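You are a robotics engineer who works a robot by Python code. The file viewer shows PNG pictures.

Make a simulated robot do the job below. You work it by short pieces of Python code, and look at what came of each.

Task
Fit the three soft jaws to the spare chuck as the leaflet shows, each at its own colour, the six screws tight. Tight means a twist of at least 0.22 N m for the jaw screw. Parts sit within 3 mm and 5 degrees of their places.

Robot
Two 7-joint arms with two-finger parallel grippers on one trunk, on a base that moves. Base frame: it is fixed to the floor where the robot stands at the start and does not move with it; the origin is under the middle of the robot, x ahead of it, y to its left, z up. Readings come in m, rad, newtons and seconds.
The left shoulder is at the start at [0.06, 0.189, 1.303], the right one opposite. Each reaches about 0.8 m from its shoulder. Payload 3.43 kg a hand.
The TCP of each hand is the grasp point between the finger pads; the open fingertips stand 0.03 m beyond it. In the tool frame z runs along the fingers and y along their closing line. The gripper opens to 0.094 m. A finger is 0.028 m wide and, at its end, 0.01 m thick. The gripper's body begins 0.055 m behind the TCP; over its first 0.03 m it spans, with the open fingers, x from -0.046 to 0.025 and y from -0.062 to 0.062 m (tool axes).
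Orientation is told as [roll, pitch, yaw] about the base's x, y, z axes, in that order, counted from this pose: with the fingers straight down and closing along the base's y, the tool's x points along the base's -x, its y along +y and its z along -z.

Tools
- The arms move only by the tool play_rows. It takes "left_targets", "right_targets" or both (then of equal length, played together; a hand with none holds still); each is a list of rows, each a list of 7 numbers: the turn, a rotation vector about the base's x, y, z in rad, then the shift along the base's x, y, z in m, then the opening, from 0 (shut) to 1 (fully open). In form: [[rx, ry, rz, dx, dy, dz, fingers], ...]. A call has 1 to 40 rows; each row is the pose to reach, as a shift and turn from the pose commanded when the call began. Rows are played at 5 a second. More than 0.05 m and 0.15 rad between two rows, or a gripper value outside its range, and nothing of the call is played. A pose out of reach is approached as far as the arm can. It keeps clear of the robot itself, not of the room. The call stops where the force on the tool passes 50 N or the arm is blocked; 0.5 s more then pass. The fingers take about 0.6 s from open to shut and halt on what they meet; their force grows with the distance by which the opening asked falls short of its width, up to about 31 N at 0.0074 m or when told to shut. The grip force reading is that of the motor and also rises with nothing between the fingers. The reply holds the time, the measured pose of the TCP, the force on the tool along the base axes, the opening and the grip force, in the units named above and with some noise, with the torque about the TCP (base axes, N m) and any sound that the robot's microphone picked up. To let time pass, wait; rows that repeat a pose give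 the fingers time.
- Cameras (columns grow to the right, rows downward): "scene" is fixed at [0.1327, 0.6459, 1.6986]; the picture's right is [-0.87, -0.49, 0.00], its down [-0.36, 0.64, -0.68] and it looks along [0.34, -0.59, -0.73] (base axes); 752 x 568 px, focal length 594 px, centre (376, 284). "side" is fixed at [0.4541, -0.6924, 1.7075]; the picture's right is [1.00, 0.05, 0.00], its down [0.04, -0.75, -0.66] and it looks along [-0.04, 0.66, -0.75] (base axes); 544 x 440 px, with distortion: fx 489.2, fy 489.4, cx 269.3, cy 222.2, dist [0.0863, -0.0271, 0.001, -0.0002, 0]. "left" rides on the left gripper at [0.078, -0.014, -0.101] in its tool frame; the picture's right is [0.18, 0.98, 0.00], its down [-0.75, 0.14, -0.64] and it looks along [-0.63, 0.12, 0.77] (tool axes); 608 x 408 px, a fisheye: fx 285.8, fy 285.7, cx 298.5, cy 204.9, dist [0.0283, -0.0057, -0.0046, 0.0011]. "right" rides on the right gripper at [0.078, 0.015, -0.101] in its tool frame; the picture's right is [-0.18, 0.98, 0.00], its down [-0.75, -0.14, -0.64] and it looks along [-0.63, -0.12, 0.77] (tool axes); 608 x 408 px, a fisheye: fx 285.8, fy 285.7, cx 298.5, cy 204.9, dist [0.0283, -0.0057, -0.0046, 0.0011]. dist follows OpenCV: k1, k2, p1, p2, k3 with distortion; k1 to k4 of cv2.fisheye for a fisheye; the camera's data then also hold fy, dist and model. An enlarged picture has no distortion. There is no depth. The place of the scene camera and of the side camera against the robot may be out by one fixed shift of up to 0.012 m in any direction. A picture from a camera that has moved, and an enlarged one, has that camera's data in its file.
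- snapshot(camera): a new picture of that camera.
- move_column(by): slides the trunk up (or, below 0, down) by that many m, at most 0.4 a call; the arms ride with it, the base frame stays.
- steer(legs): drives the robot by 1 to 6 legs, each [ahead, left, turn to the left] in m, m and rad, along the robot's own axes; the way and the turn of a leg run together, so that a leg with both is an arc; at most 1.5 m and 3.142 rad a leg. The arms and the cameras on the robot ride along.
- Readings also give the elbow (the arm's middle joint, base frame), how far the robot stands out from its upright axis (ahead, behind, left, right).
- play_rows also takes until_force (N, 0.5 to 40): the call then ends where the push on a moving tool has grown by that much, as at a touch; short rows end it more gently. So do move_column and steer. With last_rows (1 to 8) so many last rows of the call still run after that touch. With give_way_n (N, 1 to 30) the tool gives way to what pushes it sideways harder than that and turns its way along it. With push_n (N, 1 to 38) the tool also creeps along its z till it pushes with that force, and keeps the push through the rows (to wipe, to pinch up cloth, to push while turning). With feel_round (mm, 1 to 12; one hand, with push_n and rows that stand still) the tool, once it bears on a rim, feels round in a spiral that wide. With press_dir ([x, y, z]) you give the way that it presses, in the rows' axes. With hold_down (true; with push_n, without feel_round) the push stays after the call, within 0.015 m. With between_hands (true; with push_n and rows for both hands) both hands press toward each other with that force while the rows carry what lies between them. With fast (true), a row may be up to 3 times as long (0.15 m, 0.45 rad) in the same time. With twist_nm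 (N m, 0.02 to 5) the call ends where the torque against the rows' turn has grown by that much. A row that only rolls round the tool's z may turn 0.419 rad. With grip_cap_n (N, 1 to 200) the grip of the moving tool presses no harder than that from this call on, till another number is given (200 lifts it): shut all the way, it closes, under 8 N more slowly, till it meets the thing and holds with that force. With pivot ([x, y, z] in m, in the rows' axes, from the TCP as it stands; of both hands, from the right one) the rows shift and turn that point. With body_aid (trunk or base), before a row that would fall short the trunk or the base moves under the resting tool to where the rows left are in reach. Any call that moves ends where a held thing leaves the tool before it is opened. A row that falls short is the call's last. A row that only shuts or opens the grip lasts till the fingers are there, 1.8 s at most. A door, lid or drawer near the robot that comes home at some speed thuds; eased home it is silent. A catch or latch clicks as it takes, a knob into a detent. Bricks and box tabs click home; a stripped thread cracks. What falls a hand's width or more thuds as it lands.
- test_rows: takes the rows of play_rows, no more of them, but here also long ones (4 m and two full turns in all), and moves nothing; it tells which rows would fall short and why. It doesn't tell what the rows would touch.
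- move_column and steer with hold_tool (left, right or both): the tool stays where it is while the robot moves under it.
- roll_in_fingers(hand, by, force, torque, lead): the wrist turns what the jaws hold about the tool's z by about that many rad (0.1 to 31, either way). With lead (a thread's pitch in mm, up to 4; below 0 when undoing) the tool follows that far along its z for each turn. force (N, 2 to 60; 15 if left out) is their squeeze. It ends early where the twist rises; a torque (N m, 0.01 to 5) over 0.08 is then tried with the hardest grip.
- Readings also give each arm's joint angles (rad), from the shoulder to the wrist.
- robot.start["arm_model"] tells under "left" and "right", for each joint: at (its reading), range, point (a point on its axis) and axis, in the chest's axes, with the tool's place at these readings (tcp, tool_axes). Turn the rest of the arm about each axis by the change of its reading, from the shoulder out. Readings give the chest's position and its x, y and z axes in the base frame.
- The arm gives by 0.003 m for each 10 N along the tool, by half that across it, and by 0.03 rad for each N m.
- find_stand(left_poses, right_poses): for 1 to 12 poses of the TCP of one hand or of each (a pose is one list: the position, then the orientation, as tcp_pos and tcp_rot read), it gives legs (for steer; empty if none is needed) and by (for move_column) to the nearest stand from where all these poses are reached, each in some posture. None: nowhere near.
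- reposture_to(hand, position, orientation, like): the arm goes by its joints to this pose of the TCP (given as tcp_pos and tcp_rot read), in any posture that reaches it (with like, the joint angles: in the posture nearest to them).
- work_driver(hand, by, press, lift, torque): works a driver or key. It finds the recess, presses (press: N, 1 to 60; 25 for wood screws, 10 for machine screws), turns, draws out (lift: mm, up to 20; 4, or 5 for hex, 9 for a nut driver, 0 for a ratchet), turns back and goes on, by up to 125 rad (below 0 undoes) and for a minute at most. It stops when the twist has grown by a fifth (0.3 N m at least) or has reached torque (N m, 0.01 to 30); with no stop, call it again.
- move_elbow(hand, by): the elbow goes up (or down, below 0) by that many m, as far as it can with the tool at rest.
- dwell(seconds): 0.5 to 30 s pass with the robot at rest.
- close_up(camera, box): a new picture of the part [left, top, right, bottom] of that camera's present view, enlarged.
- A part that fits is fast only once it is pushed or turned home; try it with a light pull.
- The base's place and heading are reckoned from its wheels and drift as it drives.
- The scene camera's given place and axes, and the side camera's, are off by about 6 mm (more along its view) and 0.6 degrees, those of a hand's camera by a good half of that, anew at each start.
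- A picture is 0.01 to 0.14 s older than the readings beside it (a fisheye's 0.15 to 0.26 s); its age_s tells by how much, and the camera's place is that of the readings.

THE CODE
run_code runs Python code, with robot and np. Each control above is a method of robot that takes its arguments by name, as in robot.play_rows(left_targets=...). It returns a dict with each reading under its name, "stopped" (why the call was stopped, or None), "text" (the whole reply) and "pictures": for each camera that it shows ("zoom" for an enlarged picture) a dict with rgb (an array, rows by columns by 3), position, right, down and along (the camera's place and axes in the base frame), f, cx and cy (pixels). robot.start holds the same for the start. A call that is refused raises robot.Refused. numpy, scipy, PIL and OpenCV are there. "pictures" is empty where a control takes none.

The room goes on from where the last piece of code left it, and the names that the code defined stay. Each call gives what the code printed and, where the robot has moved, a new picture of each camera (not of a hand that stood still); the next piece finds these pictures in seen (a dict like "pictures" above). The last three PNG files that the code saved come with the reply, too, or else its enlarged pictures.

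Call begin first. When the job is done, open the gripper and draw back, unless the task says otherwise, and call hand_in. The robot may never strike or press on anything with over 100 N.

Request:
begin()

```text
The code runs in /workdir/runs/start0.
time: 0.0
left_tcp_pos: [0.2705, 0.0944, 1.2596]
left_tcp_rot: [0.001, -0.001, 0.002]
left_wrist_force: [0.2, -0.2, -0.3]
left_wrist_torque: [0.03, 0.04, 0.03]
left_gripper_width: 0.0938
left_grip_force: 0.1
left_joint angles: [-0.419, -0.112, 0.042, 2.379, 0.0, 0.833, 0.419]
left_elbow: [0.0648, 0.1879, 1.6225]
right_tcp_pos: [0.2852, -0.4675, 1.1896]
right_tcp_rot: [0.001, 0.0, -0.001]
right_wrist_force: [-0.4, -0.5, -0.2]
right_wrist_torque: [0.0, 0.0, -0.02]
right_gripper_width: 0.0937
right_grip_force: 0.1
right_joint angles: [0.89, 0.33, 0.152, 1.955, 0.0, 0.705, -0.89]
right_elbow: [0.1594, -0.3104, 1.5781]
trunk travel left (down, up): [-0.875, 0.115]
robot x, y, heading: [-0.0005, 0.0006, -0.002]
stands out: [0.339, 0.23, 0.274, 0.529]
chest position: [0.0002, -0.0015, 1.3025]
chest axes: [[1.0, 0.0, -0.0005], [0.0, 1.0, 0.0009], [0.0005, -0.0009, 1.0]]
at 0 s; pictures: scene, right, left, side
```

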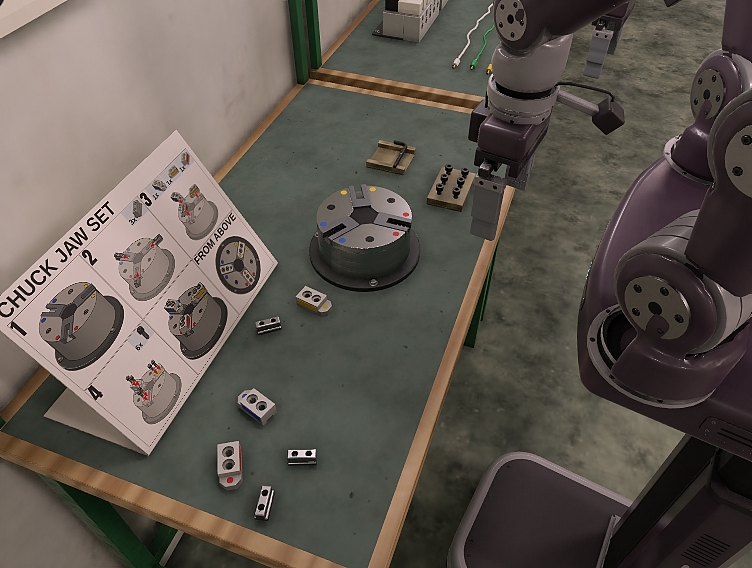

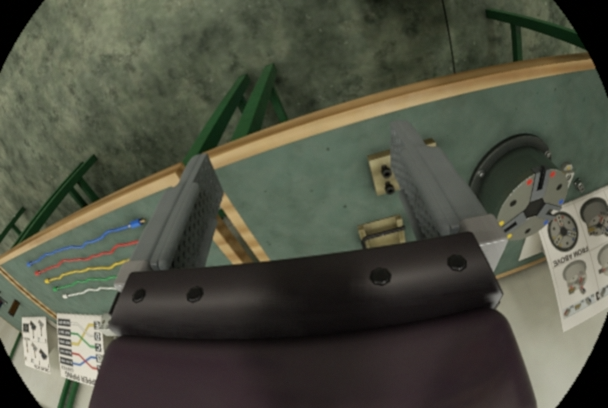

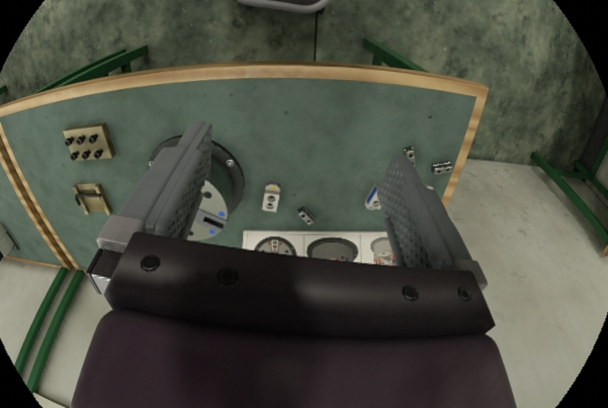

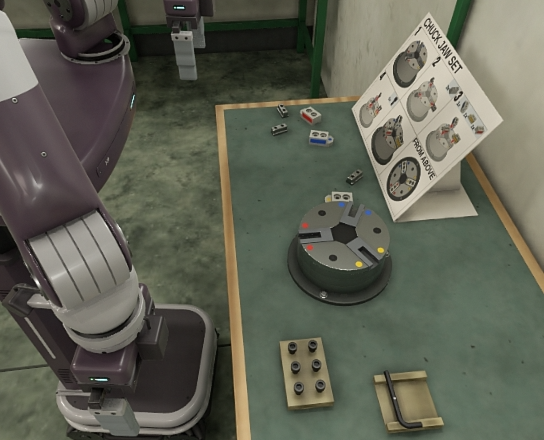

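```python
from PIL import Image
r=robot.close_up(camera="scene", box=[0,120,290,460])
print(r['text'])
z=r['pictures']['zoom']; print(z['rgb'].shape, {k:v for k,v in z.items() if k!='rgb'})
r=robot.close_up(camera="side", box=[340,0,510,230])
print(robot.start.keys())
print(robot.start['arm_model'])
```

```text
1.67 times; it has an f, cx and cy of its own
(568, 752, 3) {'position': array([0.1327, 0.6459, 1.6986]), 'right': array([-0.8694, -0.4942,  0.    ]), 'down': array([-0.363 ,  0.6387, -0.6784]), 'along': array([ 0.3353, -0.5898, -0.7347]), 'f': 993.1, 'cx': 628.1, 'cy': 274.0, 'age_s': 0.024}
dict_keys(['stopped', 'text', 'time', 'left_tcp_pos', 'left_tcp_rot', 'left_wrist_force', 'left_wrist_torque', 'left_gripper_width', 'left_grip_force', 'left_joint angles', 'left_elbow', 'right_tcp_pos', 'right_tcp_rot', 'right_wrist_force', 'right_wrist_torque', 'right_gripper_width', 'right_grip_force', 'right_joint angles', 'right_elbow', 'trunk travel left (down, up)', 'robot x, y, heading', 'stands out', 'chest position', 'chest axes', 'pictures', 'arm_model'])
{'left': {'at': [-0.41958, -0.11118, 0.04206, 2.37871, 0.0, 0.83217, 0.4194], 'range': [[-2.25147, 2.25147], [-0.31416, 2.70526], [-0.45379, 1.65806], [0.03491, 2.56563], [-2.86234, 2.86234], [-2.00713, 0.95993], [-3.00197, 3.00197]], 'point': [[0.0594, 0.19, -0.0997], [0.0593, 0.1901, 0.0003], [0.0431, 0.1974, 0.158], [0.0646, 0.1879, 0.3188], [0.1444, 0.1523, 0.2863], [0.2687, 0.0968, 0.1625], [0.2687, 0.0967, 0.0925]], 'axis': [[-0.0005, 0.0009, 1.0], [0.4073, 0.9133, -0.0006], [0.4073, 0.9133, -0.0006], [0.4073, 0.9133, -0.0006], [-0.6756, 0.3018, 0.6727], [0.4073, 0.9133, -0.0006], [-0.0004, 0.0009, 1.0]], 'slides': [False, False, False, False, False, False, False], 'tcp': [0.2688, 0.0966, -0.0425], 'tool_axes':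 [[-1.0, 0.0001, -0.0004], [0.0001, 1.0, -0.0009], [0.0004, -0.0009, -1.0]]}, 'right': {'at': [0.88925, 0.32917, 0.15149, 1.95529, -0.00017, 0.70564, -0.88925], 'range': [[-2.25147, 2.25147], [-0.31416, 2.70526], [-0.45379, 1.65806], [0.03491, 2.56563], [-2.86234, 2.86234], [-2.00713, 0.95993], [-3.00197, 3.00197]], 'point': [[0.0594, -0.1877, -0.0994], [0.0593, -0.1876, 0.0006], [0.0916, -0.2273, 0.1509], [0.1571, -0.3081, 0.2757], [0.2091, -0.3722, 0.2324], [0.2844, -0.465, 0.0926], [0.2844, -0.4651, 0.0226]], 'axis': [[0.0005, -0.0009, -1.0], [0.7766, 0.63, -0.0002], [0.7766, 0.63, -0.0002], [0.7766, 0.63, -0.0002], [0.409, -0.5043, -0.7605], [0.7766, 0.6301, -0.0003], [0.0005, -0.001, -1.0]], 'slides': [False, False, False, False, False, False, False], 'tcp': [0.2844, -0.4652, -0.1124], 'tool_axes': [[-1.0, -0.0001, -0.0005], [-0.0001, 1.0, -0.001], [0.0005, -0.001, -1.0]]}}
at 0 s; pictures: 002_zoom.png, 003_zoom.png
```

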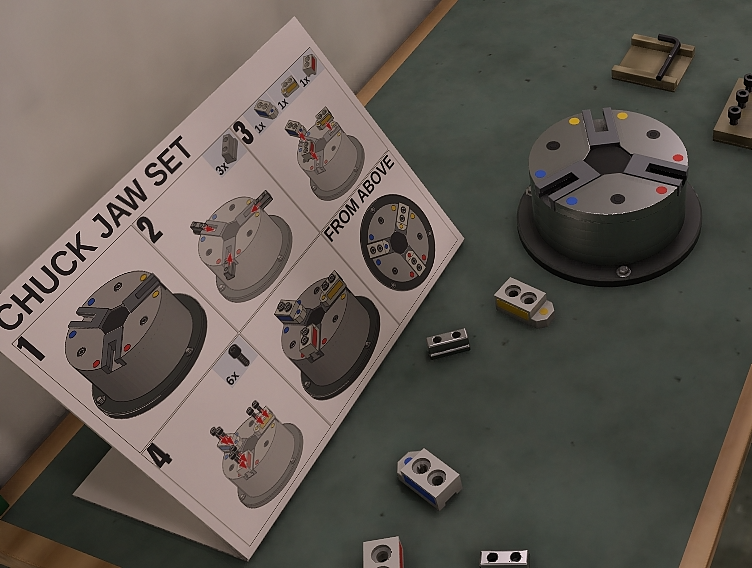

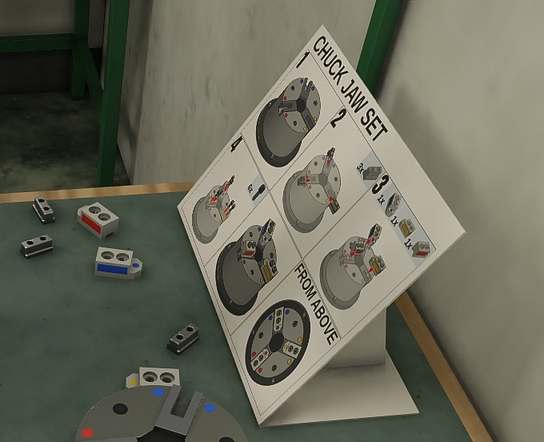

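```python
r=robot.close_up(camera="scene", box=[90,200,210,300])
r=robot.close_up(camera="scene", box=[140,145,260,250])
r=robot.close_up(camera="scene", box=[160,220,285,330])
```

```text
at 0 s; pictures: 004_zoom.png, 005_zoom.png, 006_zoom.png
```

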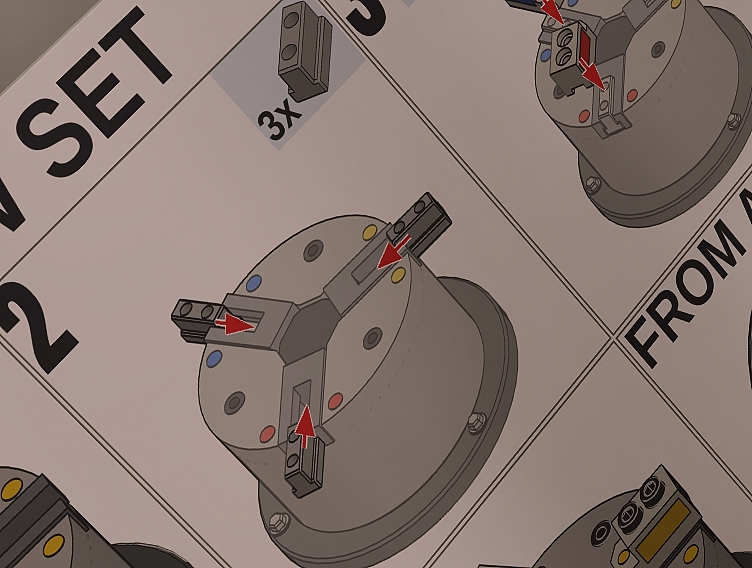

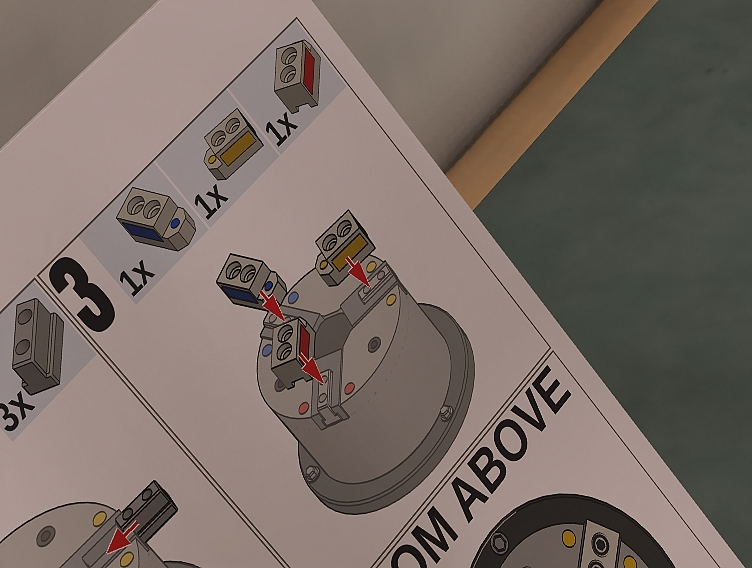

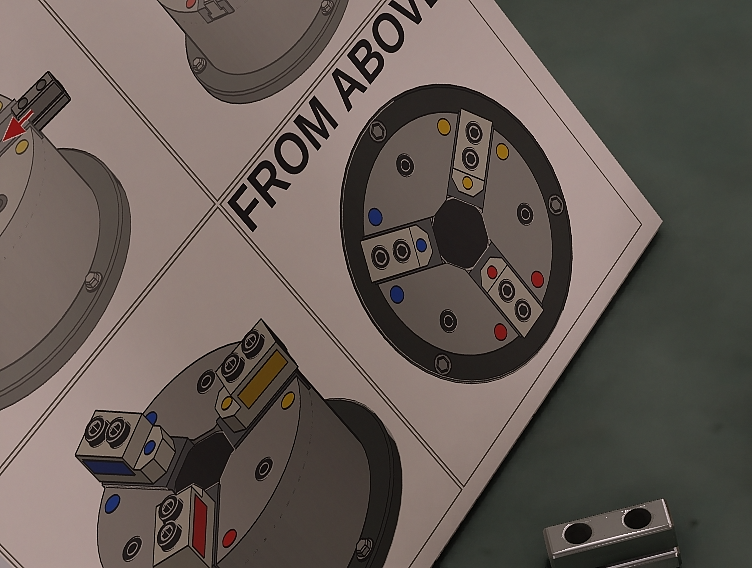

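```python
r=robot.close_up(camera="scene", box=[100,275,230,375])
r=robot.close_up(camera="scene", box=[85,330,210,430])
r=robot.close_up(camera="scene", box=[300,175,430,300])
```

```text
at 0 s; pictures: 007_zoom.png, 008_zoom.png, 009_zoom.png
```

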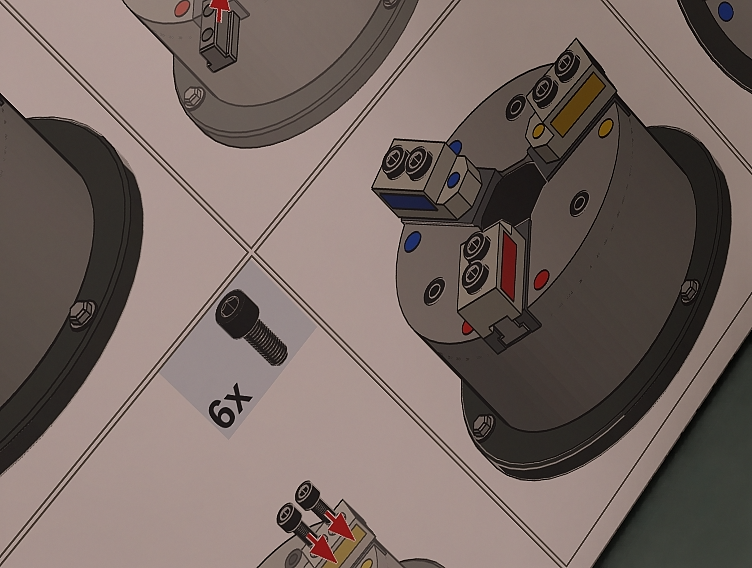

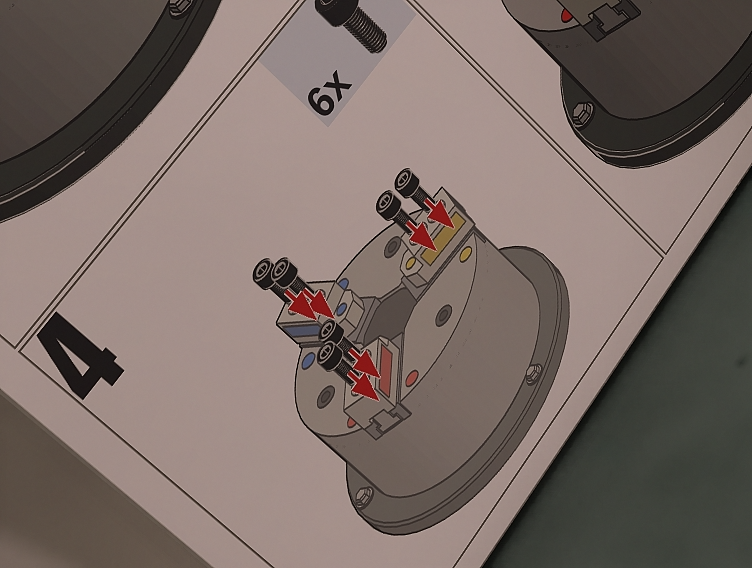

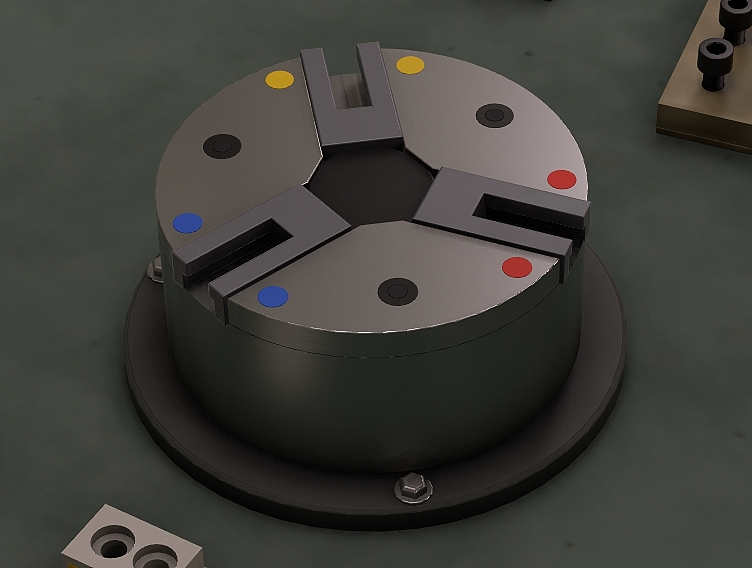

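```python
r=robot.close_up(camera="scene", box=[240,265,345,350])
r=robot.close_up(camera="scene", box=[195,380,335,530])
r=robot.close_up(camera="scene", box=[355,125,485,220])
```

```text
at 0 s; pictures: 010_zoom.png, 011_zoom.png, 012_zoom.png
```

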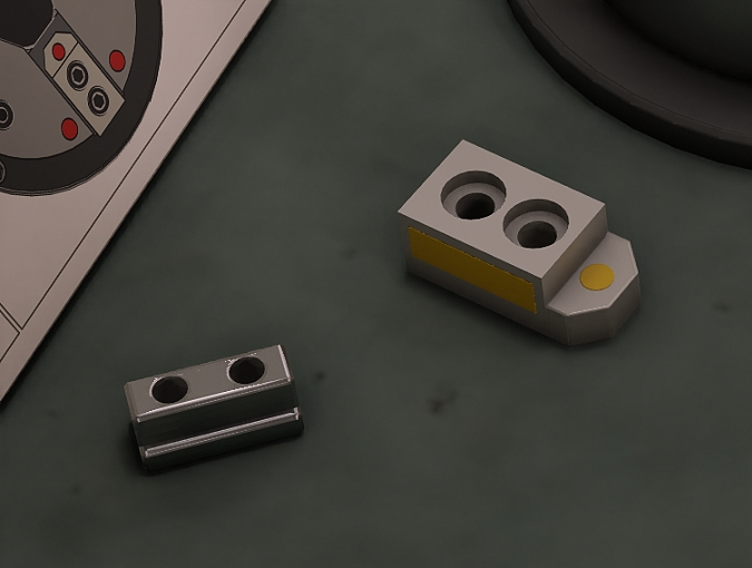

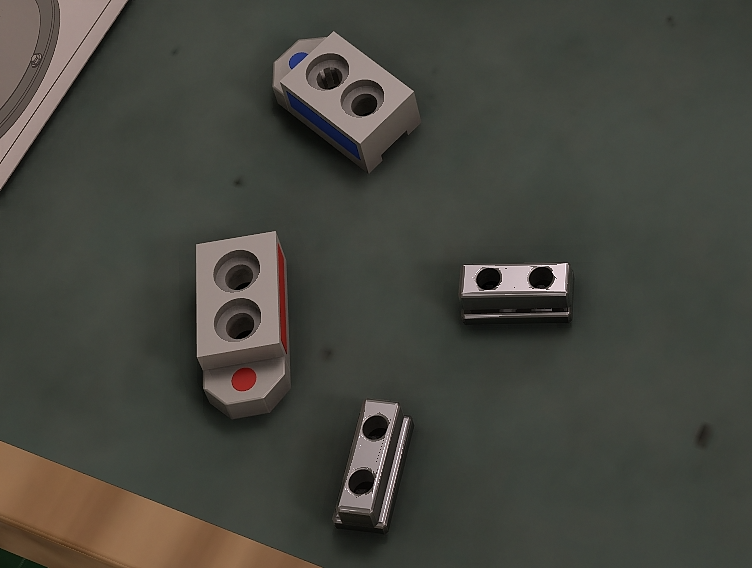

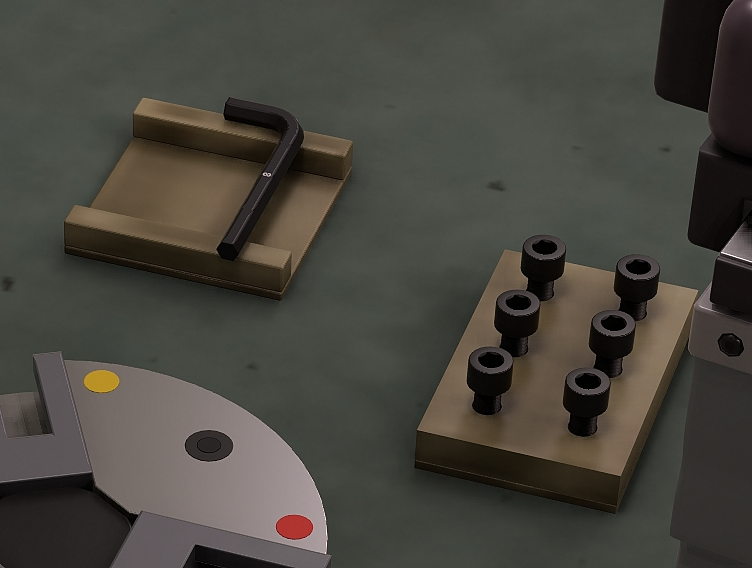

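```python
r=robot.close_up(camera="side", box=[265,325,450,440])
r=robot.close_up(camera="side", box=[280,165,400,310])
r=robot.close_up(camera="side", box=[260,95,350,160])
```

```text
at 0 s; pictures: 013_zoom.png, 014_zoom.png, 015_zoom.png
```

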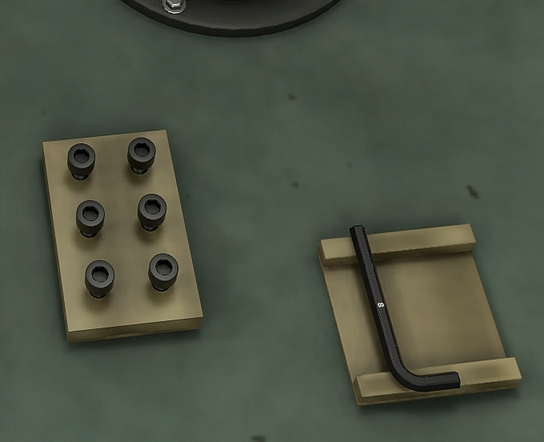

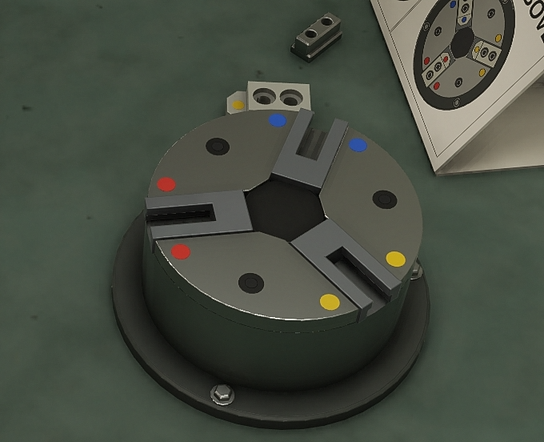

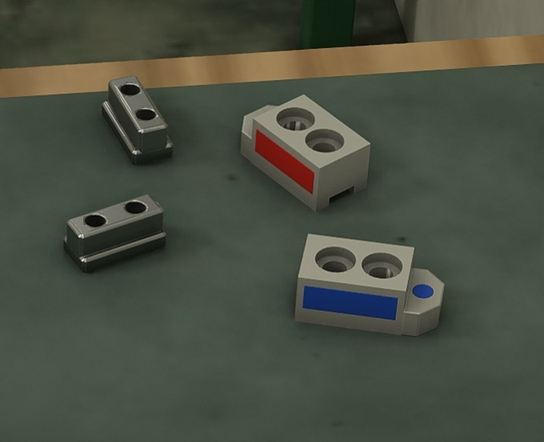

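```python
import os, glob
print(os.getcwd(), sorted(os.listdir('.')))
im=Image.open(sorted(glob.glob('*zoom.png'))[-1]); print(im.info)
for c,p in robot.start['pictures'].items(): print(c,{k:v for k,v in p.items() if k!='rgb'})
print([m for m in dir(robot) if not m.startswith('_')])
```

```text
/workdir/runs/start0 ['.link', '.mark', '.new', '.shown', 'now.json', 'pics', 'printed.txt']
Traceback (most recent call last):
  File "code6", line 4, in <module>
    im=Image.open(sorted(glob.glob('*zoom.png'))[-1]); print(im.info)
                  ~~~~~~~~~~~~~~~~~~~~~~~~~~~~~~^^^^
IndexError: list index out of range
at 0 s; pictures: none, as the robot has not moved
```

```python
print(sorted(os.listdir('pics')))
f=sorted(glob.glob('pics/*zoom.png'))
if f:
    im=Image.open(f[-1]); print(im.info)
for c,p in robot.start['pictures'].items(): print(c,{k:v for k,v in p.items() if k!='rgb'})
print([m for m in dir(robot) if not m.startswith('_')])
```

```text
['000_left.json', '000_left.png', '000_right.json', '000_right.png', '000_scene.json', '000_scene.png', '000_side.json', '000_side.png', '001_left.json', '001_left.png', '001_right.json', '001_right.png', '001_scene.json', '001_scene.png', '001_side.json', '001_side.png', '002_zoom.json', '002_zoom.png', '003_zoom.json', '003_zoom.png', '004_zoom.json', '004_zoom.png', '005_zoom.json', '005_zoom.png', '006_zoom.json', '006_zoom.png', '007_zoom.json', '007_zoom.png', '008_zoom.json', '008_zoom.png', '009_zoom.json', '009_zoom.png', '010_zoom.json', '010_zoom.png', '011_zoom.json', '011_zoom.png', '012_zoom.json', '012_zoom.png', '013_zoom.json', '013_zoom.png', '014_zoom.json', '014_zoom.png', '015_zoom.json', '015_zoom.png']
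{}
scene {'position': array([0.1327, 0.6459, 1.6986]), 'right': array([-0.8694, -0.4942,  0.    ]), 'down': array([-0.363 ,  0.6387, -0.6784]), 'along': array([ 0.3353, -0.5898, -0.7347]), 'f': 594.5, 'cx': 376.0, 'cy': 284.0, 'age_s': 0.024}
right {'position': array([ 0.2071, -0.4532,  1.2895]), 'right': array([0.1837, 0.983 , 0.    ]), 'down': array([ 0.7541, -0.141 ,  0.6414]), 'along': array([ 0.6305, -0.1178, -0.7672]), 'f': 285.8, 'cx': 298.5, 'cy': 204.9, 'fy': 285.7, 'dist': array([ 0.0283, -0.0057, -0.0046,  0.0011]), 'model': 'fisheye', 'age_s': 0.195}
left {'position': array([0.1909, 0.0792, 1.3614]), 'right': array([-1.827e-01,  9.832e-01,  7.000e-04]), 'down': array([0.7546, 0.1397, 0.6412]), 'along': array([ 0.6303,  0.1176, -0.7674]), 'f': 285.8, 'cx': 298.5, 'cy': 204.9, 'fy': 285.7, 'dist': array([ 0.0283, -0.0057, -0.0046,  0.0011]), 'model': 'fisheye', 'age_s': 0.179}
side {'position': array([ 0.4541, -0.6924,  1.7075]), 'right': array([0.9986, 0.0532, 0.    ]), 'down': array([ 0.0398, -0.7483, -0.6622]), 'along': array([-0.0352,  0.6613, -0.7493]), 'f': 489.2, 'cx': 269.3, 'cy': 222.2, 'fy': 489.4, 'dist': array([ 0.0863, -0.0271,  0.001 , -0.0002,  0.    ]), 'model': 'radial', 'age_s': 0.027}
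['Refused', 'start']
at 0 s; pictures: none, as the robot has not moved
```

```python
import json, cv2
from scipy.spatial.transform import Rotation as Rot
np.set_printoptions(precision=4, suppress=True, linewidth=160)
print(open('pics/009_zoom.json').read()[:600])
def cam(name):
    d=json.load(open('pics/%s.json'%name))
    d={k:(np.array(v) if isinstance(v,list) else v) for k,v in d.items()}
    return d
def Rc(c): 
    M=np.array([c['right'],c['down'],c['along']],float).T
    u,s,vt=np.linalg.svd(M); return u@vt
def ray(c,u,v):
    f=c['f']; fy=c.get('fy',f)
    K=np.array([[f,0,c['cx']],[0,fy,c['cy']],[0,0,1.]])
    m=c.get('model')
    p=np.array([[[u,v]]],float)
    if m=='fisheye': x=cv2.fisheye.undistortPoints(p,K,np.array(c['dist'],float).reshape(4,1))[0,0]
    elif m=='radial': x=cv2.undistortPoints(p,K,np.array(c['dist'],float))[0,0]
    else: x=np.array([(u-c['cx'])/f,(v-c['cy'])/fy])
    d=Rc(c)@np.array([x[0],x[1],1.]); return np.array(c['position'],float), d/np.linalg.norm(d)
def proj(c,P):
    P=np.atleast_2d(np.array(P,float)); q=(P-c['position'])@Rc(c)
    f=c['f']; fy=c.get('fy',f)
    K=np.array([[f,0,c['cx']],[0,fy,c['cy']],[0,0,1.]]); m=c.get('model')
    if m=='fisheye': return cv2.fisheye.projectPoints(q.reshape(-1,1,3),np.zeros(3),np.zeros(3),K,np.array(c['dist'],float).reshape(4,1))[0].reshape(-1,2)
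    if m=='radial': return cv2.projectPoints(q,np.zeros(3),np.zeros(3),K,np.array(c['dist'],float))[0].reshape(-1,2)
    return np.c_[f*q[:,0]/q[:,2]+c['cx'], fy*q[:,1]/q[:,2]+c['cy']]
def onz(c,u,v,z):
    o,d=ray(c,u,v); return o+d*(z-o[2])/d[2]
def tri(obs):
    A=np.zeros((3,3));b=np.zeros(3);rs=[]
    for c,u,v in obs:
        o,d=ray(c,u,v);M=np.eye(3)-np.outer(d,d);A+=M;b+=M@o;rs.append((o,M))
    P=np.linalg.solve(A,b); return P,[round(1000*np.linalg.norm(M@(P-o)),2) for o,M in rs]
s9=cam('009_zoom'); d14=cam('014_zoom')
pairs={'y1':((279,79),(395,259)),'y2':((410,65),(329,302)),'r1':((561,179),(181,252)),'r2':((516,267),(166,184)),'b1':((273,296),(277,120)),'b2':((187,223),(358,145)),
'k1':((222,146),(384,199)),'k2':((494,115),(251,283)),'k3':((397,291),(217,146))}
for k,(a,b) in pairs.items(): print(k,tri([(s9,*a),(d14,*b)]))
s11=cam('011_zoom'); d15=cam('015_zoom')
for k,(a,b) in {'nA1':((488,278),(135,207)),'nA2':((541,278),(95,220)),'nB1':((375,427),(146,114)),'nB2':((361,481),(130,89)),'redh1':((237,268),(324,141)),'redh2':((237,319),(294,118)),'blueh1':((327,71),(381,265)),'blueh2':((362,97),(335,259))}.items(): print(k,tri([(s11,*a),(d15,*b)]))
s12=cam('012_zoom'); d13=cam('013_zoom')
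for k,(a,b) in {'s1':((490,362),(141,150)),'s2':((587,382),(81,156)),'s3':((517,304),(152,206)),'s4':((612,324),(90,212)),'s5':((543,248),(163,266)),'s6':((637,267),(99,273)),'key8':((266,174),(380,304))}.items(): print(k,tri([(s12,*a),(d13,*b)]))
s10=cam('010_zoom')
for k,(a,b) in {'nC1':((169,389),(327,21)),'nC2':((246,370),(311,34)),'yh1':((474,194),(291,98)),'yh2':((536,223),(264,97))}.items(): print(k,tri([(s10,*a),(d14,*b)]))
```

```text
{"position": [0.1327, 0.6459, 1.6986], "right": [-0.8694, -0.4942, 0.0], "down": [-0.363, 0.6387, -0.6784], "along": [0.3353, -0.5898, -0.7347], "f": 2701.2, "cx": 426.0, "cy": 495.3, "age_s": 0.024}
y1 (array([ 0.6328, -0.1087,  0.9796]), [np.float64(0.28), np.float64(0.28)])
y2 (array([ 0.5895, -0.1442,  0.9797]), [np.float64(0.09), np.float64(0.09)])
r1 (array([ 0.4999, -0.1104,  0.9796]), [np.float64(0.3), np.float64(0.3)])
r2 (array([ 0.4905, -0.0548,  0.9797]), [np.float64(0.11), np.float64(0.11)])
b1 (array([0.5647, 0.0064, 0.9796]), [np.float64(0.05), np.float64(0.05)])
b2 (array([ 0.6173, -0.0132,  0.9792]), [np.float64(0.04), np.float64(0.04)])
k1 (array([ 0.6303, -0.0599,  0.9796]), [np.float64(0.14), np.float64(0.14)])
k2 (array([ 0.5427, -0.1325,  0.9798]), [np.float64(0.1), np.float64(0.1)])
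k3 (array([ 0.5241, -0.0197,  0.9798]), [np.float64(0.01), np.float64(0.01)])
nA1 (array([0.4324, 0.3558, 0.9069]), [np.float64(0.36), np.float64(0.36)])
nA2 (array([0.4152, 0.3459, 0.9068]), [np.float64(0.56), np.float64(0.56)])
nB1 (array([0.4348, 0.4238, 0.9069]), [np.float64(0.56), np.float64(0.56)])
nB2 (array([0.427 , 0.4423, 0.9071]), [np.float64(0.45), np.float64(0.45)])
redh1 (array([0.5149, 0.4012, 0.912 ]), [np.float64(0.05), np.float64(0.05)])
redh2 (array([0.5017, 0.4173, 0.9122]), [np.float64(0.0), np.float64(0.0)])
blueh1 (array([0.5386, 0.3155, 0.9117]), [np.float64(0.04), np.float64(0.04)])
blueh2 (array([0.519 , 0.3183, 0.9119]), [np.float64(0.13), np.float64(0.13)])
s1 (array([ 0.5073, -0.2816,  0.9264]), [np.float64(0.21), np.float64(0.21)])
s2 (array([ 0.4721, -0.2876,  0.927 ]), [np.float64(0.4), np.float64(0.4)])
s3 (array([ 0.5132, -0.3166,  0.9271]), [np.float64(0.33), np.float64(0.33)])
s4 (array([ 0.4779, -0.3223,  0.9275]), [np.float64(0.42), np.float64(0.42)])
s5 (array([ 0.519 , -0.3519,  0.9276]), [np.float64(0.21), np.float64(0.21)])
s6 (array([ 0.4836, -0.3579,  0.9279]), [np.float64(0.29), np.float64(0.29)])
key8 (array([ 0.6401, -0.3609,  0.9131]), [np.float64(0.07), np.float64(0.07)])
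nC1 (array([0.6195, 0.1861, 0.9067]), [np.float64(0.35), np.float64(0.35)])
nC2 (array([0.6063, 0.1711, 0.9062]), [np.float64(0.23), np.float64(0.23)])
yh1 (array([0.5864, 0.0952, 0.9112]), [np.float64(0.13), np.float64(0.13)])
yh2 (array([0.5665, 0.0955, 0.911 ]), [np.float64(0.06), np.float64(0.06)])
at 0 s; pictures: none, as the robot has not moved
```

```python
def tri(obs):
    A=np.zeros((3,3));b=np.zeros(3);rs=[]
    for c,u,v in obs:
        o,d=ray(c,u,v);M=np.eye(3)-np.outer(d,d);A+=M;b+=M@o;rs.append((o,M))
    P=np.linalg.solve(A,b); return P,[float(round(1000*np.linalg.norm(M@(P-o)),2)) for o,M in rs]
def zoom(camera,box):
    r=robot.close_up(camera=camera,box=[float(x) for x in box]); return r['pictures']['zoom']
def bright(z,name,g=0.5,crop=None,s=1):
    a=(255*(z['rgb']/255.)**g).astype(np.uint8)
    if crop is not None: a=a[crop[1]:crop[3],crop[0]:crop[2]]
    if s!=1: a=cv2.resize(a,None,fx=s,fy=s,interpolation=cv2.INTER_CUBIC)
    Image.fromarray(a).save(name)
zb=zoom('scene',[305,205,385,265]); bright(zb,'a.png')
zy=zoom('side',[340,235,400,285]); bright(zy,'b.png')
zn=zoom('scene',[245,440,335,525]); bright(zn,'c.png')
print(zb['f'],zy['f'],zn['f'])
```

```text
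5587.9 4336.6 3972.4
at 0 s; pictures: a.png, b.png, c.png
```

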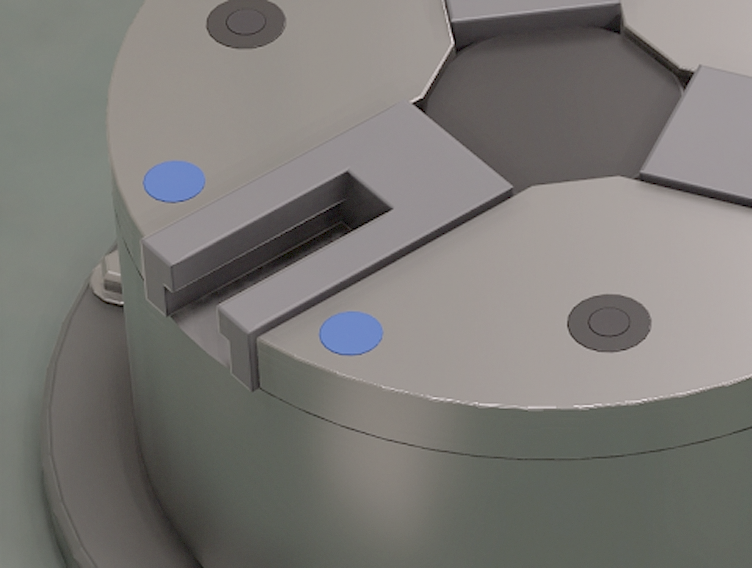

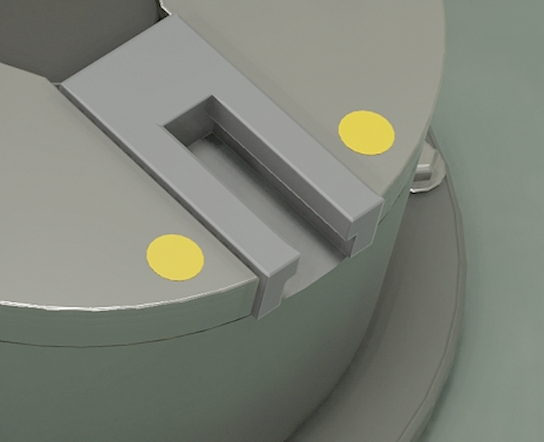

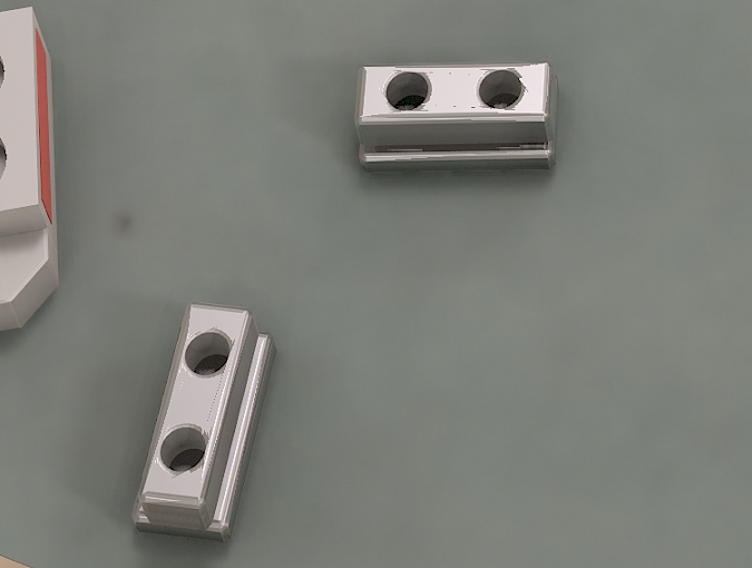

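```python
print(tri([(zy,212,95),(s9,334,110)]), tri([(zy,162,126),(s9,373,106)]))
print(tri([(zy,171,14),(s9,322,145)]), tri([(zy,59,84),(s9,403,138)]))
print(tri([(zy,383,198),(s9,301,50)]), tri([(zy,268,279),(s9,380,42)]))
C0=np.mean([[0.6303,-0.0599],[0.5427,-0.1325],[0.5241,-0.0197]],0); print(C0)
def loc(P,ang,C=None):
    C=C0 if C is None else C
    a=np.radians(ang); d=P[:2]-C; return np.array([d@[np.cos(a),np.sin(a)], d@[-np.sin(a),np.cos(a)],P[2]])*1000
def onplane(c,u,v,p0,n):
    o,d=ray(c,u,v); n=np.array(n,float); return o+d*((np.array(p0)-o)@n)/(d@n)
zt=0.9816
for p in [(349,172),(394,210),(143,239),(171,266),(219,305),(251,335),(411,102),(513,189)]: print('b',p,loc(onz(zb,*p,zt),69.4))
for p in [(212,95),(162,126),(383,198),(353,222),(300,255),(268,279),(171,14),(59,84)]: print('y',p,loc(onz(zy,*p,zt),-50.6))
```

```text
(array([ 0.6009, -0.101 ,  0.9811]), [0.41, 0.41]) (array([ 0.5888, -0.1109,  0.9816]), [0.42, 0.42])
(array([ 0.5935, -0.079 ,  0.9813]), [0.34, 0.34]) (array([ 0.5677, -0.0998,  0.9808]), [0.21, 0.21])
(array([ 0.634 , -0.1278,  0.9818]), [0.21, 0.21]) (array([ 0.6081, -0.1499,  0.9812]), [0.4, 0.4])
[ 0.5657 -0.0707]
b (349, 172) [ 45.7514  -6.2072 981.6   ]
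b (394, 210) [ 45.8052   7.9911 981.6   ]
b (143, 239) [ 87.633  -16.1038 981.6   ]
b (171, 266) [ 88.0471  -6.5513 981.6   ]
b (219, 305) [ 87.5447   7.9952 981.6   ]
b (251, 335) [ 87.8717  18.4577 981.6   ]
b (411, 102) [ 23.8934 -14.7656 981.6   ]
b (513, 189) [ 24.515   17.8743 981.6   ]
y (212, 95) [ 45.9523   7.1786 981.6   ]
y (162, 126) [ 45.8146  -7.2732 981.6   ]
y (383, 198) [ 87.4844  16.8668 981.6   ]
y (353, 222) [ 88.2692   7.3058 981.6   ]
y (300, 255) [ 87.8893  -7.6652 981.6   ]
y (268, 279) [ 88.4186 -17.3454 981.6   ]
y (171, 14) [ 24.1635  15.6757 981.6   ]
y (59, 84) [ 24.2638 -17.1863 981.6   ]
at 0 s; pictures: none, as the robot has not moved
```

```python
def rad(ang): a=np.radians(ang); return np.array([np.cos(a),np.sin(a),0])
p0=np.r_[C0,0]+0.088*rad(69.4)
for p in [(171,266),(172,292),(163,286),(165,316),(148,303),(219,305),(220,330),(230,337),(231,372),(254,391),(251,335)]: print('b',p,loc(onplane(zb,*p,p0,rad(69.4)),69.4))
p0=np.r_[C0,0]+0.088*rad(-50.6)
for p in [(353,222),(349,241),(357,234),(351,257),(372,243),(300,255),(297,273),(286,283),(281,303),(259,319)]: print('y',p,loc(onplane(zy,*p,p0,rad(-50.6)),-50.6))
# table height: corners of wooden trays
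print('tray', tri([(s12,66,253),(d13,477,250)]), tri([(s12,283,298),(d13,318,265)]))
print('block', tri([(s12,416,430),(d13,164,130)]), tri([(s12,620,475),(d13,42,142)]), tri([(s12,505,250),(d13,202,317)]))
S0=robot.start['pictures']['scene']; D0=robot.start['pictures']['side']
print('table corner', tri([(S0,0,432),(D0,408,93)]))
print('leaf', tri([(S0,177,130),(D0,501,119)]), tri([(S0,278,264),(D0,394,221)]), tri([(S0,148,456),(D0,352,109)]))
zj=zoom('side',[290,100,345,150]); bright(zj,'a.png',0.7)
zn2=zoom('side',[262,98,302,142]); bright(zn2,'b.png',0.5)
zj2=zoom('scene',[205,380,290,495]); bright(zj2,'c.png',0.7)
```

```text
b (171, 266) [ 88.      -6.624  981.5215]
b (172, 292) [ 88.      -7.0729 974.5208]
b (163, 286) [ 88.     -10.0272 973.9826]
b (165, 316) [ 88.     -10.2714 966.0105]
b (148, 303) [ 88.     -15.8587 965.4303]
b (219, 305) [ 88.       8.6814 982.3576]
b (220, 330) [ 88.       8.3404 975.6957]
b (230, 337) [ 88.      11.5436 976.1919]
b (231, 372) [ 88.      10.9471 966.6789]
b (254, 391) [ 88.      18.2475 967.0525]
b (251, 335) [ 88.      18.6481 981.8136]
y (353, 222) [ 88.       7.7148 980.9918]
y (349, 241) [ 88.       8.1691 974.0162]
y (357, 234) [ 88.      10.3468 974.7439]
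y (351, 257) [ 88.      10.4997 966.5257]
y (372, 243) [ 88.      16.7169 966.5377]
y (300, 255) [ 88.      -7.828  981.8499]
y (297, 273) [ 88.      -7.2112 975.075 ]
y (286, 283) [ 88.     -10.1392 973.9226]
y (281, 303) [ 88.     -10.0512 966.7739]
y (259, 319) [ 88.     -16.2958 966.1871]
tray (array([ 0.7056, -0.3137,  0.8833]), [2.15, 2.15]) (array([ 0.6136, -0.3277,  0.885 ]), [0.47, 0.47])
block (array([ 0.523 , -0.2568,  0.9062]), [0.12, 0.12]) (array([ 0.4488, -0.2692,  0.9069]), [0.48, 0.48]) (array([ 0.5419, -0.3709,  0.9064]), [0.32, 0.32])
table corner (array([0.7999, 0.5398, 0.9089]), [21.07, 21.07])
leaf (array([0.8355, 0.0701, 1.1527]), [0.45, 0.45]) (array([0.6906, 0.0451, 0.8916]), [1.28, 1.28]) (array([0.6223, 0.459 , 0.8909]), [0.55, 0.55])
at 0 s; pictures: a.png, b.png, c.png
```

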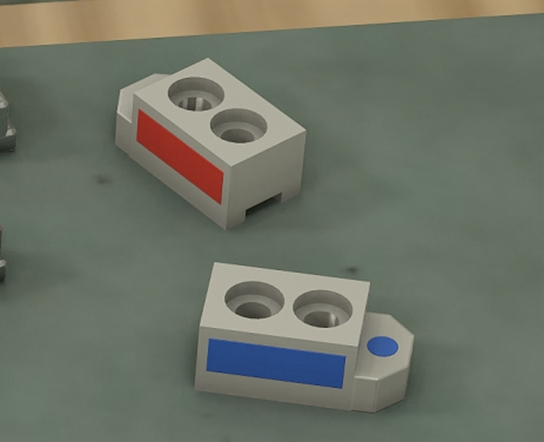

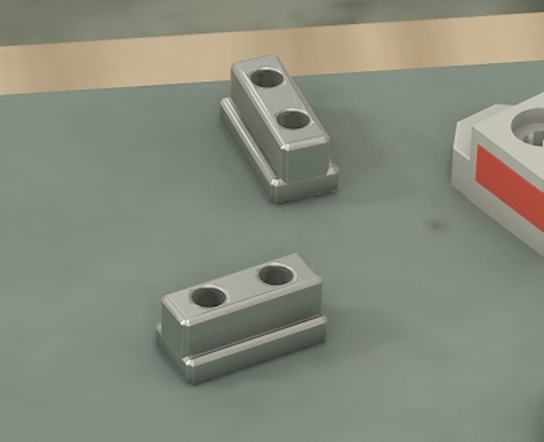

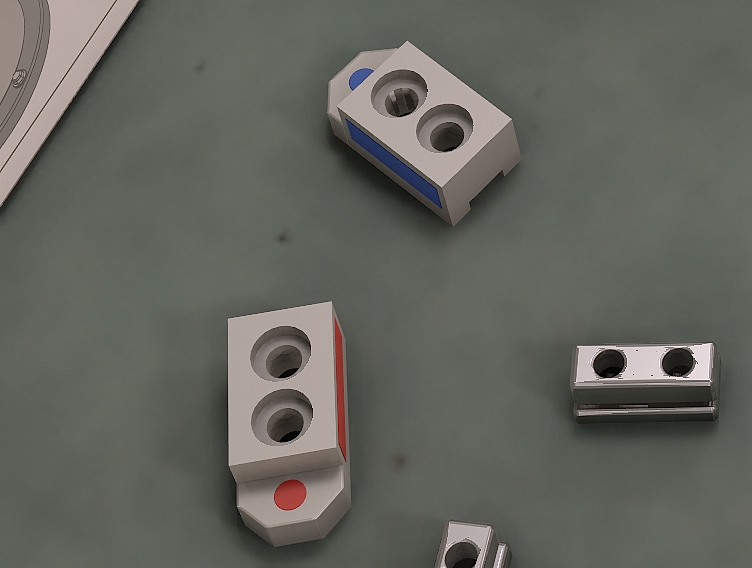

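```python
red={'backL':((305,130),(228,319)),'backR':((231,166),(331,302)),'frontR':((134,93),(337,448)),'frontL':((209,58),(229,465)),'h1':((238,125),(281,352)),'h2':((195,93),(282,417))}
R_={}
for k,(a,b) in red.items(): R_[k]=tri([(zj,*a),(zj2,*b)]); print('red',k,R_[k])
blue={'backA':((214,262),(513,120)),'backB':((199,325),(441,186)),'frontB':((360,345),(337,107)),'frontA':((369,281),(407,41)),'botB':((195,389),(453,226)),'dot':((382,346),(362,81)),'h1':((254,299),(445,127)),'h2':((322,308),(400,94))}
B_={}
for k,(a,b) in blue.items(): B_[k]=tri([(zj,*a),(zj2,*b)]); print('blue',k,B_[k])
for D in (R_,B_):
    ks=list(D); print([round(1000*np.linalg.norm(D[ks[i]][0]-D[ks[(i+1)%4]][0]),1) for i in range(4)])
# red back face
a=R_['backL'][0]; b=R_['backR'][0]; e=(a-b)/np.linalg.norm(a-b); n=np.cross(e,[0,0,1])
for p in [(226,229),(245,219),(246,209),(282,191),(281,201),(300,191)]:
    P=onplane(zj,*p,b,n); print(p,round((P-b)@e*1000,1),round(P[2]*1000,1))
# nut B end face
h1=tri([(zn2,292,119),(zn,207,353)]);h2=tri([(zn2,267,77),(zn,184,448)]);print(h1,h2)
ax=h1[0]-h2[0]; ax[2]=0; ax/=np.linalg.norm(ax); mid=(h1[0]+h2[0])/2; sd=np.cross([0,0,1],ax)
for p in [(280,146),(328,137),(231,62),(278,55)]:
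    P=onz(zn2,*p,mid[2]); print(p,(P-mid)@ax*1000,(P-mid)@sd*1000)
for p in [(287,150),(329,143),(286,181),(275,185),(276,201),(336,176),(336,192)]:
    P=onplane(zn2,*p,mid+0.021*ax,ax); print(p,(P-mid)@sd*1000,P[2]*1000)
for p in [(0,560),(216,105),(233,440),(356,97)]: print(onz(D0,*p,0.887))
for p in [(385,567),(512,190),(0,432),(0,462),(305,83),(480,112)]: print(onz(S0,*p,0.887))
```

```text
red backL (array([0.5351, 0.4011, 0.9114]), [0.25, 0.25])
red backR (array([0.5125, 0.3819, 0.9114]), [0.38, 0.38])
red frontR (array([0.4829, 0.4169, 0.9113]), [0.67, 0.67])
red frontL (array([0.5059, 0.436 , 0.9115]), [0.53, 0.53])
red h1 (array([0.5148, 0.4018, 0.9119]), [0.31, 0.31])
red h2 (array([0.5018, 0.4174, 0.9119]), [0.33, 0.33])
blue backA (array([0.5012, 0.3126, 0.9264]), [5.76, 5.76])
blue backB (array([0.509 , 0.3287, 0.8964]), [5.18, 5.18])
blue frontB (array([0.5554, 0.3223, 0.8958]), [4.43, 4.43])
blue frontA (array([0.5458, 0.306 , 0.9266]), [5.36, 5.36])
blue botB (array([0.509 , 0.3286, 0.8721]), [4.87, 4.87])
blue dot (array([0.557 , 0.3131, 0.9005]), [0.1, 0.1])
blue h1 (array([0.5189, 0.3183, 0.9119]), [0.32, 0.32])
blue h2 (array([0.5384, 0.3156, 0.9115]), [0.44, 0.44])
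[np.float64(29.6), np.float64(45.8), np.float64(29.9), np.float64(45.5)]
[np.float64(34.9), np.float64(46.9), np.float64(36.1), np.float64(45.1)]
(226, 229) 0.5 888.0
(245, 219) 8.1 888.3
(246, 209) 8.2 892.0
(282, 191) 22.6 892.1
(281, 201) 22.6 888.4
(300, 191) 30.3 888.6
(array([0.4345, 0.4239, 0.9069]), [0.31, 0.31]) (array([0.4268, 0.4422, 0.9072]), [0.58, 0.58])
(280, 146) 20.25341098904533 -7.0933605053154425
(328, 137) 20.86111283737465 6.500658341910455
(231, 62) -20.032994348973734 -6.12502521258444
(278, 55) -18.718336823501883 7.141188074424976
(287, 150) -5.337044951328775 905.8433127195275
(329, 143) 6.793292689635426 905.1377882956549
(286, 181) -5.392297192091278 895.742516577122
(275, 185) -8.562303111890682 895.2194501998225
(276, 201) -8.158341902126313 889.8499344103467
(336, 176) 9.171808089542543 893.7634258018325
(336, 192) 9.337740360240382 888.4426212627721
[ 0.085  -0.5944  0.887 ]
[0.242  0.4641 0.887 ]
[ 0.3825 -0.4318  0.887 ]
[0.6382 0.5229 0.887 ]
[0.2473 0.4209 0.887 ]
[ 0.3834 -0.3939  0.887 ]
[0.8466 0.5397 0.887 ]
[0.8047 0.5715 0.887 ]
[ 1.0351 -0.5535  0.887 ]
[ 0.5672 -0.652   0.887 ]
at 0 s; pictures: none, as the robot has not moved
```

```python
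R0=np.diag([-1.,1,-1])
def Rof(rpy): return Rot.from_euler('xyz',rpy).as_matrix()@R0
def rpy_of(R): return Rot.from_matrix(R@R0).as_euler('xyz')
def Ryaw(deg): return Rof([0,0,np.radians(deg)])
L=[[0.43,0.433,0.93,0,0,np.radians(-67)],[0.424,0.351,0.93,0,0,np.radians(30)],[0.613,0.178,0.93,0,0,np.radians(49)],[0.508,0.41,0.93,0,0,np.radians(-50)],
   [0.645,-0.167,1.0,0,0,np.radians(-50)],[0.645,-0.167,1.08,0,0,np.radians(-50)],[0.61,0.047,1.0,0,0,np.radians(69)],[0.44,-0.092,1.0,0,0,np.radians(9)]]
Rr=[[0.475,-0.32,0.95,0,0,0],[0.64,-0.36,0.94,0,0,0],[0.593,0.0,1.12,0,0,0],[0.615,-0.13,1.12,0,0,0],[0.49,-0.083,1.12,0,0,0]]
r=robot.find_stand(left_poses=L,right_poses=Rr); print(r['text'])
print('chest front', tri([(S0,578,330),(D0,135,100)]))
for p in [(447,552),(470,490),(500,457),(525,452)]: print(onz(S0,*p,0.25))
for p in [(217,330),(210,400),(200,420),(205,310)]: print(onz(D0,*p,0.25))
r=robot.dwell(seconds=0.5); print(r['text']); print(r['left_tcp_pos'],r['left_tcp_rot'])
```

```text
legs: [[0.15, -0.075, 0.0]]
by: 0.0
chest front (array([0.141 , 0.1317, 1.1272]), [0.25, 0.25])
[0.2271 0.1435 0.25  ]
[ 0.2403 -0.0212  0.25  ]
[ 0.2078 -0.142   0.25  ]
[ 0.1558 -0.1878  0.25  ]
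[0.2379 0.109  0.25  ]
[ 0.2467 -0.1215  0.25  ]
[ 0.2258 -0.1799  0.25  ]
[0.1874 0.1824 0.25  ]
time: 0.5
left_tcp_pos: [0.2707, 0.0941, 1.2592]
left_tcp_rot: [0.001, 0.001, 0.002]
left_wrist_force: [-0.7, -0.5, -0.5]
left_mean force: [-0.21, -0.14, -0.12]
left_wrist_torque: [0.02, -0.01, -0.02]
left_gripper_width: 0.0938
left_grip_force: 0.1
left_joint angles: [-0.421, -0.11, 0.042, 2.377, -0.002, 0.831, 0.422]
left_elbow: [0.0665, 0.1856, 1.6239]
right_tcp_pos: [0.2854, -0.4679, 1.1896]
right_tcp_rot: [0.001, 0.002, -0.001]
right_wrist_force: [-1.2, 0.5, -1.1]
right_mean force: [-0.13, -0.23, 0.38]
right_wrist_torque: [0.04, 0.02, 0.01]
right_gripper_width: 0.0937
right_grip_force: 0.1
right_joint angles: [0.89, 0.33, 0.152, 1.953, 0.0, 0.707, -0.89]
right_elbow: [0.1594, -0.3104, 1.5781]
trunk travel left (down, up): [-0.875, 0.115]
robot x, y, heading: [-0.0005, 0.0006, -0.002]
stands out: [0.34, 0.23, 0.274, 0.53]
chest position: [0.0002, -0.0016, 1.3025]
chest axes: [[1.0, 0.0, -0.0006], [0.0, 1.0, 0.001], [0.0006, -0.001, 1.0]]
[0.2707, 0.0941, 1.2592] [0.001, 0.001, 0.002]
at 1 s; pictures: scene, side
```

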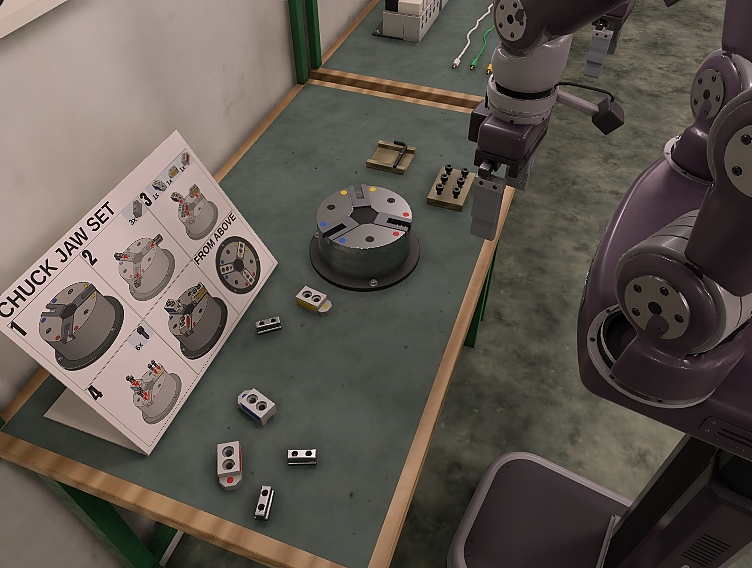

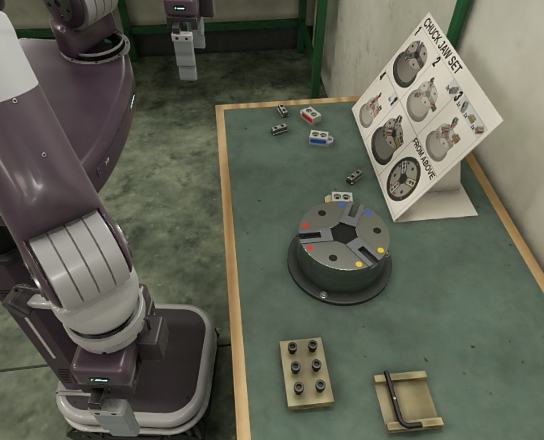

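```python
r=robot.steer(legs=[[0.15,-0.08,0.0]]); print(r['text'])
```

```text
time: 2.5
left_tcp_pos: [0.4211, 0.0142, 1.2594]
left_tcp_rot: [0.004, 0.002, 0.006]
left_wrist_force: [1.5, 0.4, 0.1]
left_wrist_torque: [0.01, -0.01, 0.01]
left_gripper_width: 0.0938
left_grip_force: 0.0
left_joint angles: [-0.419, -0.112, 0.042, 2.379, -0.002, 0.834, 0.421]
left_elbow: [0.2155, 0.1056, 1.6206]
right_tcp_pos: [0.4402, -0.5484, 1.1879]
right_tcp_rot: [0.002, 0.004, 0.006]
right_wrist_force: [0.6, -0.4, -0.3]
right_wrist_torque: [0.01, 0.01, -0.01]
right_gripper_width: 0.0937
right_grip_force: 0.0
right_joint angles: [0.89, 0.332, 0.152, 1.953, 0.0, 0.709, -0.89]
right_elbow: [0.3098, -0.3873, 1.579]
trunk travel left (down, up): [-0.875, 0.115]
robot x, y, heading: [0.1524, -0.0791, 0.007]
stands out: [0.342, 0.259, 0.273, 0.531]
chest position: [0.1534, -0.0831, 1.3021]
chest axes: [[1.0, 0.0057, -0.0019], [-0.0057, 1.0, 0.0018], [0.0019, -0.0017, 1.0]]
at 2 s; pictures: scene, right, left, side
```

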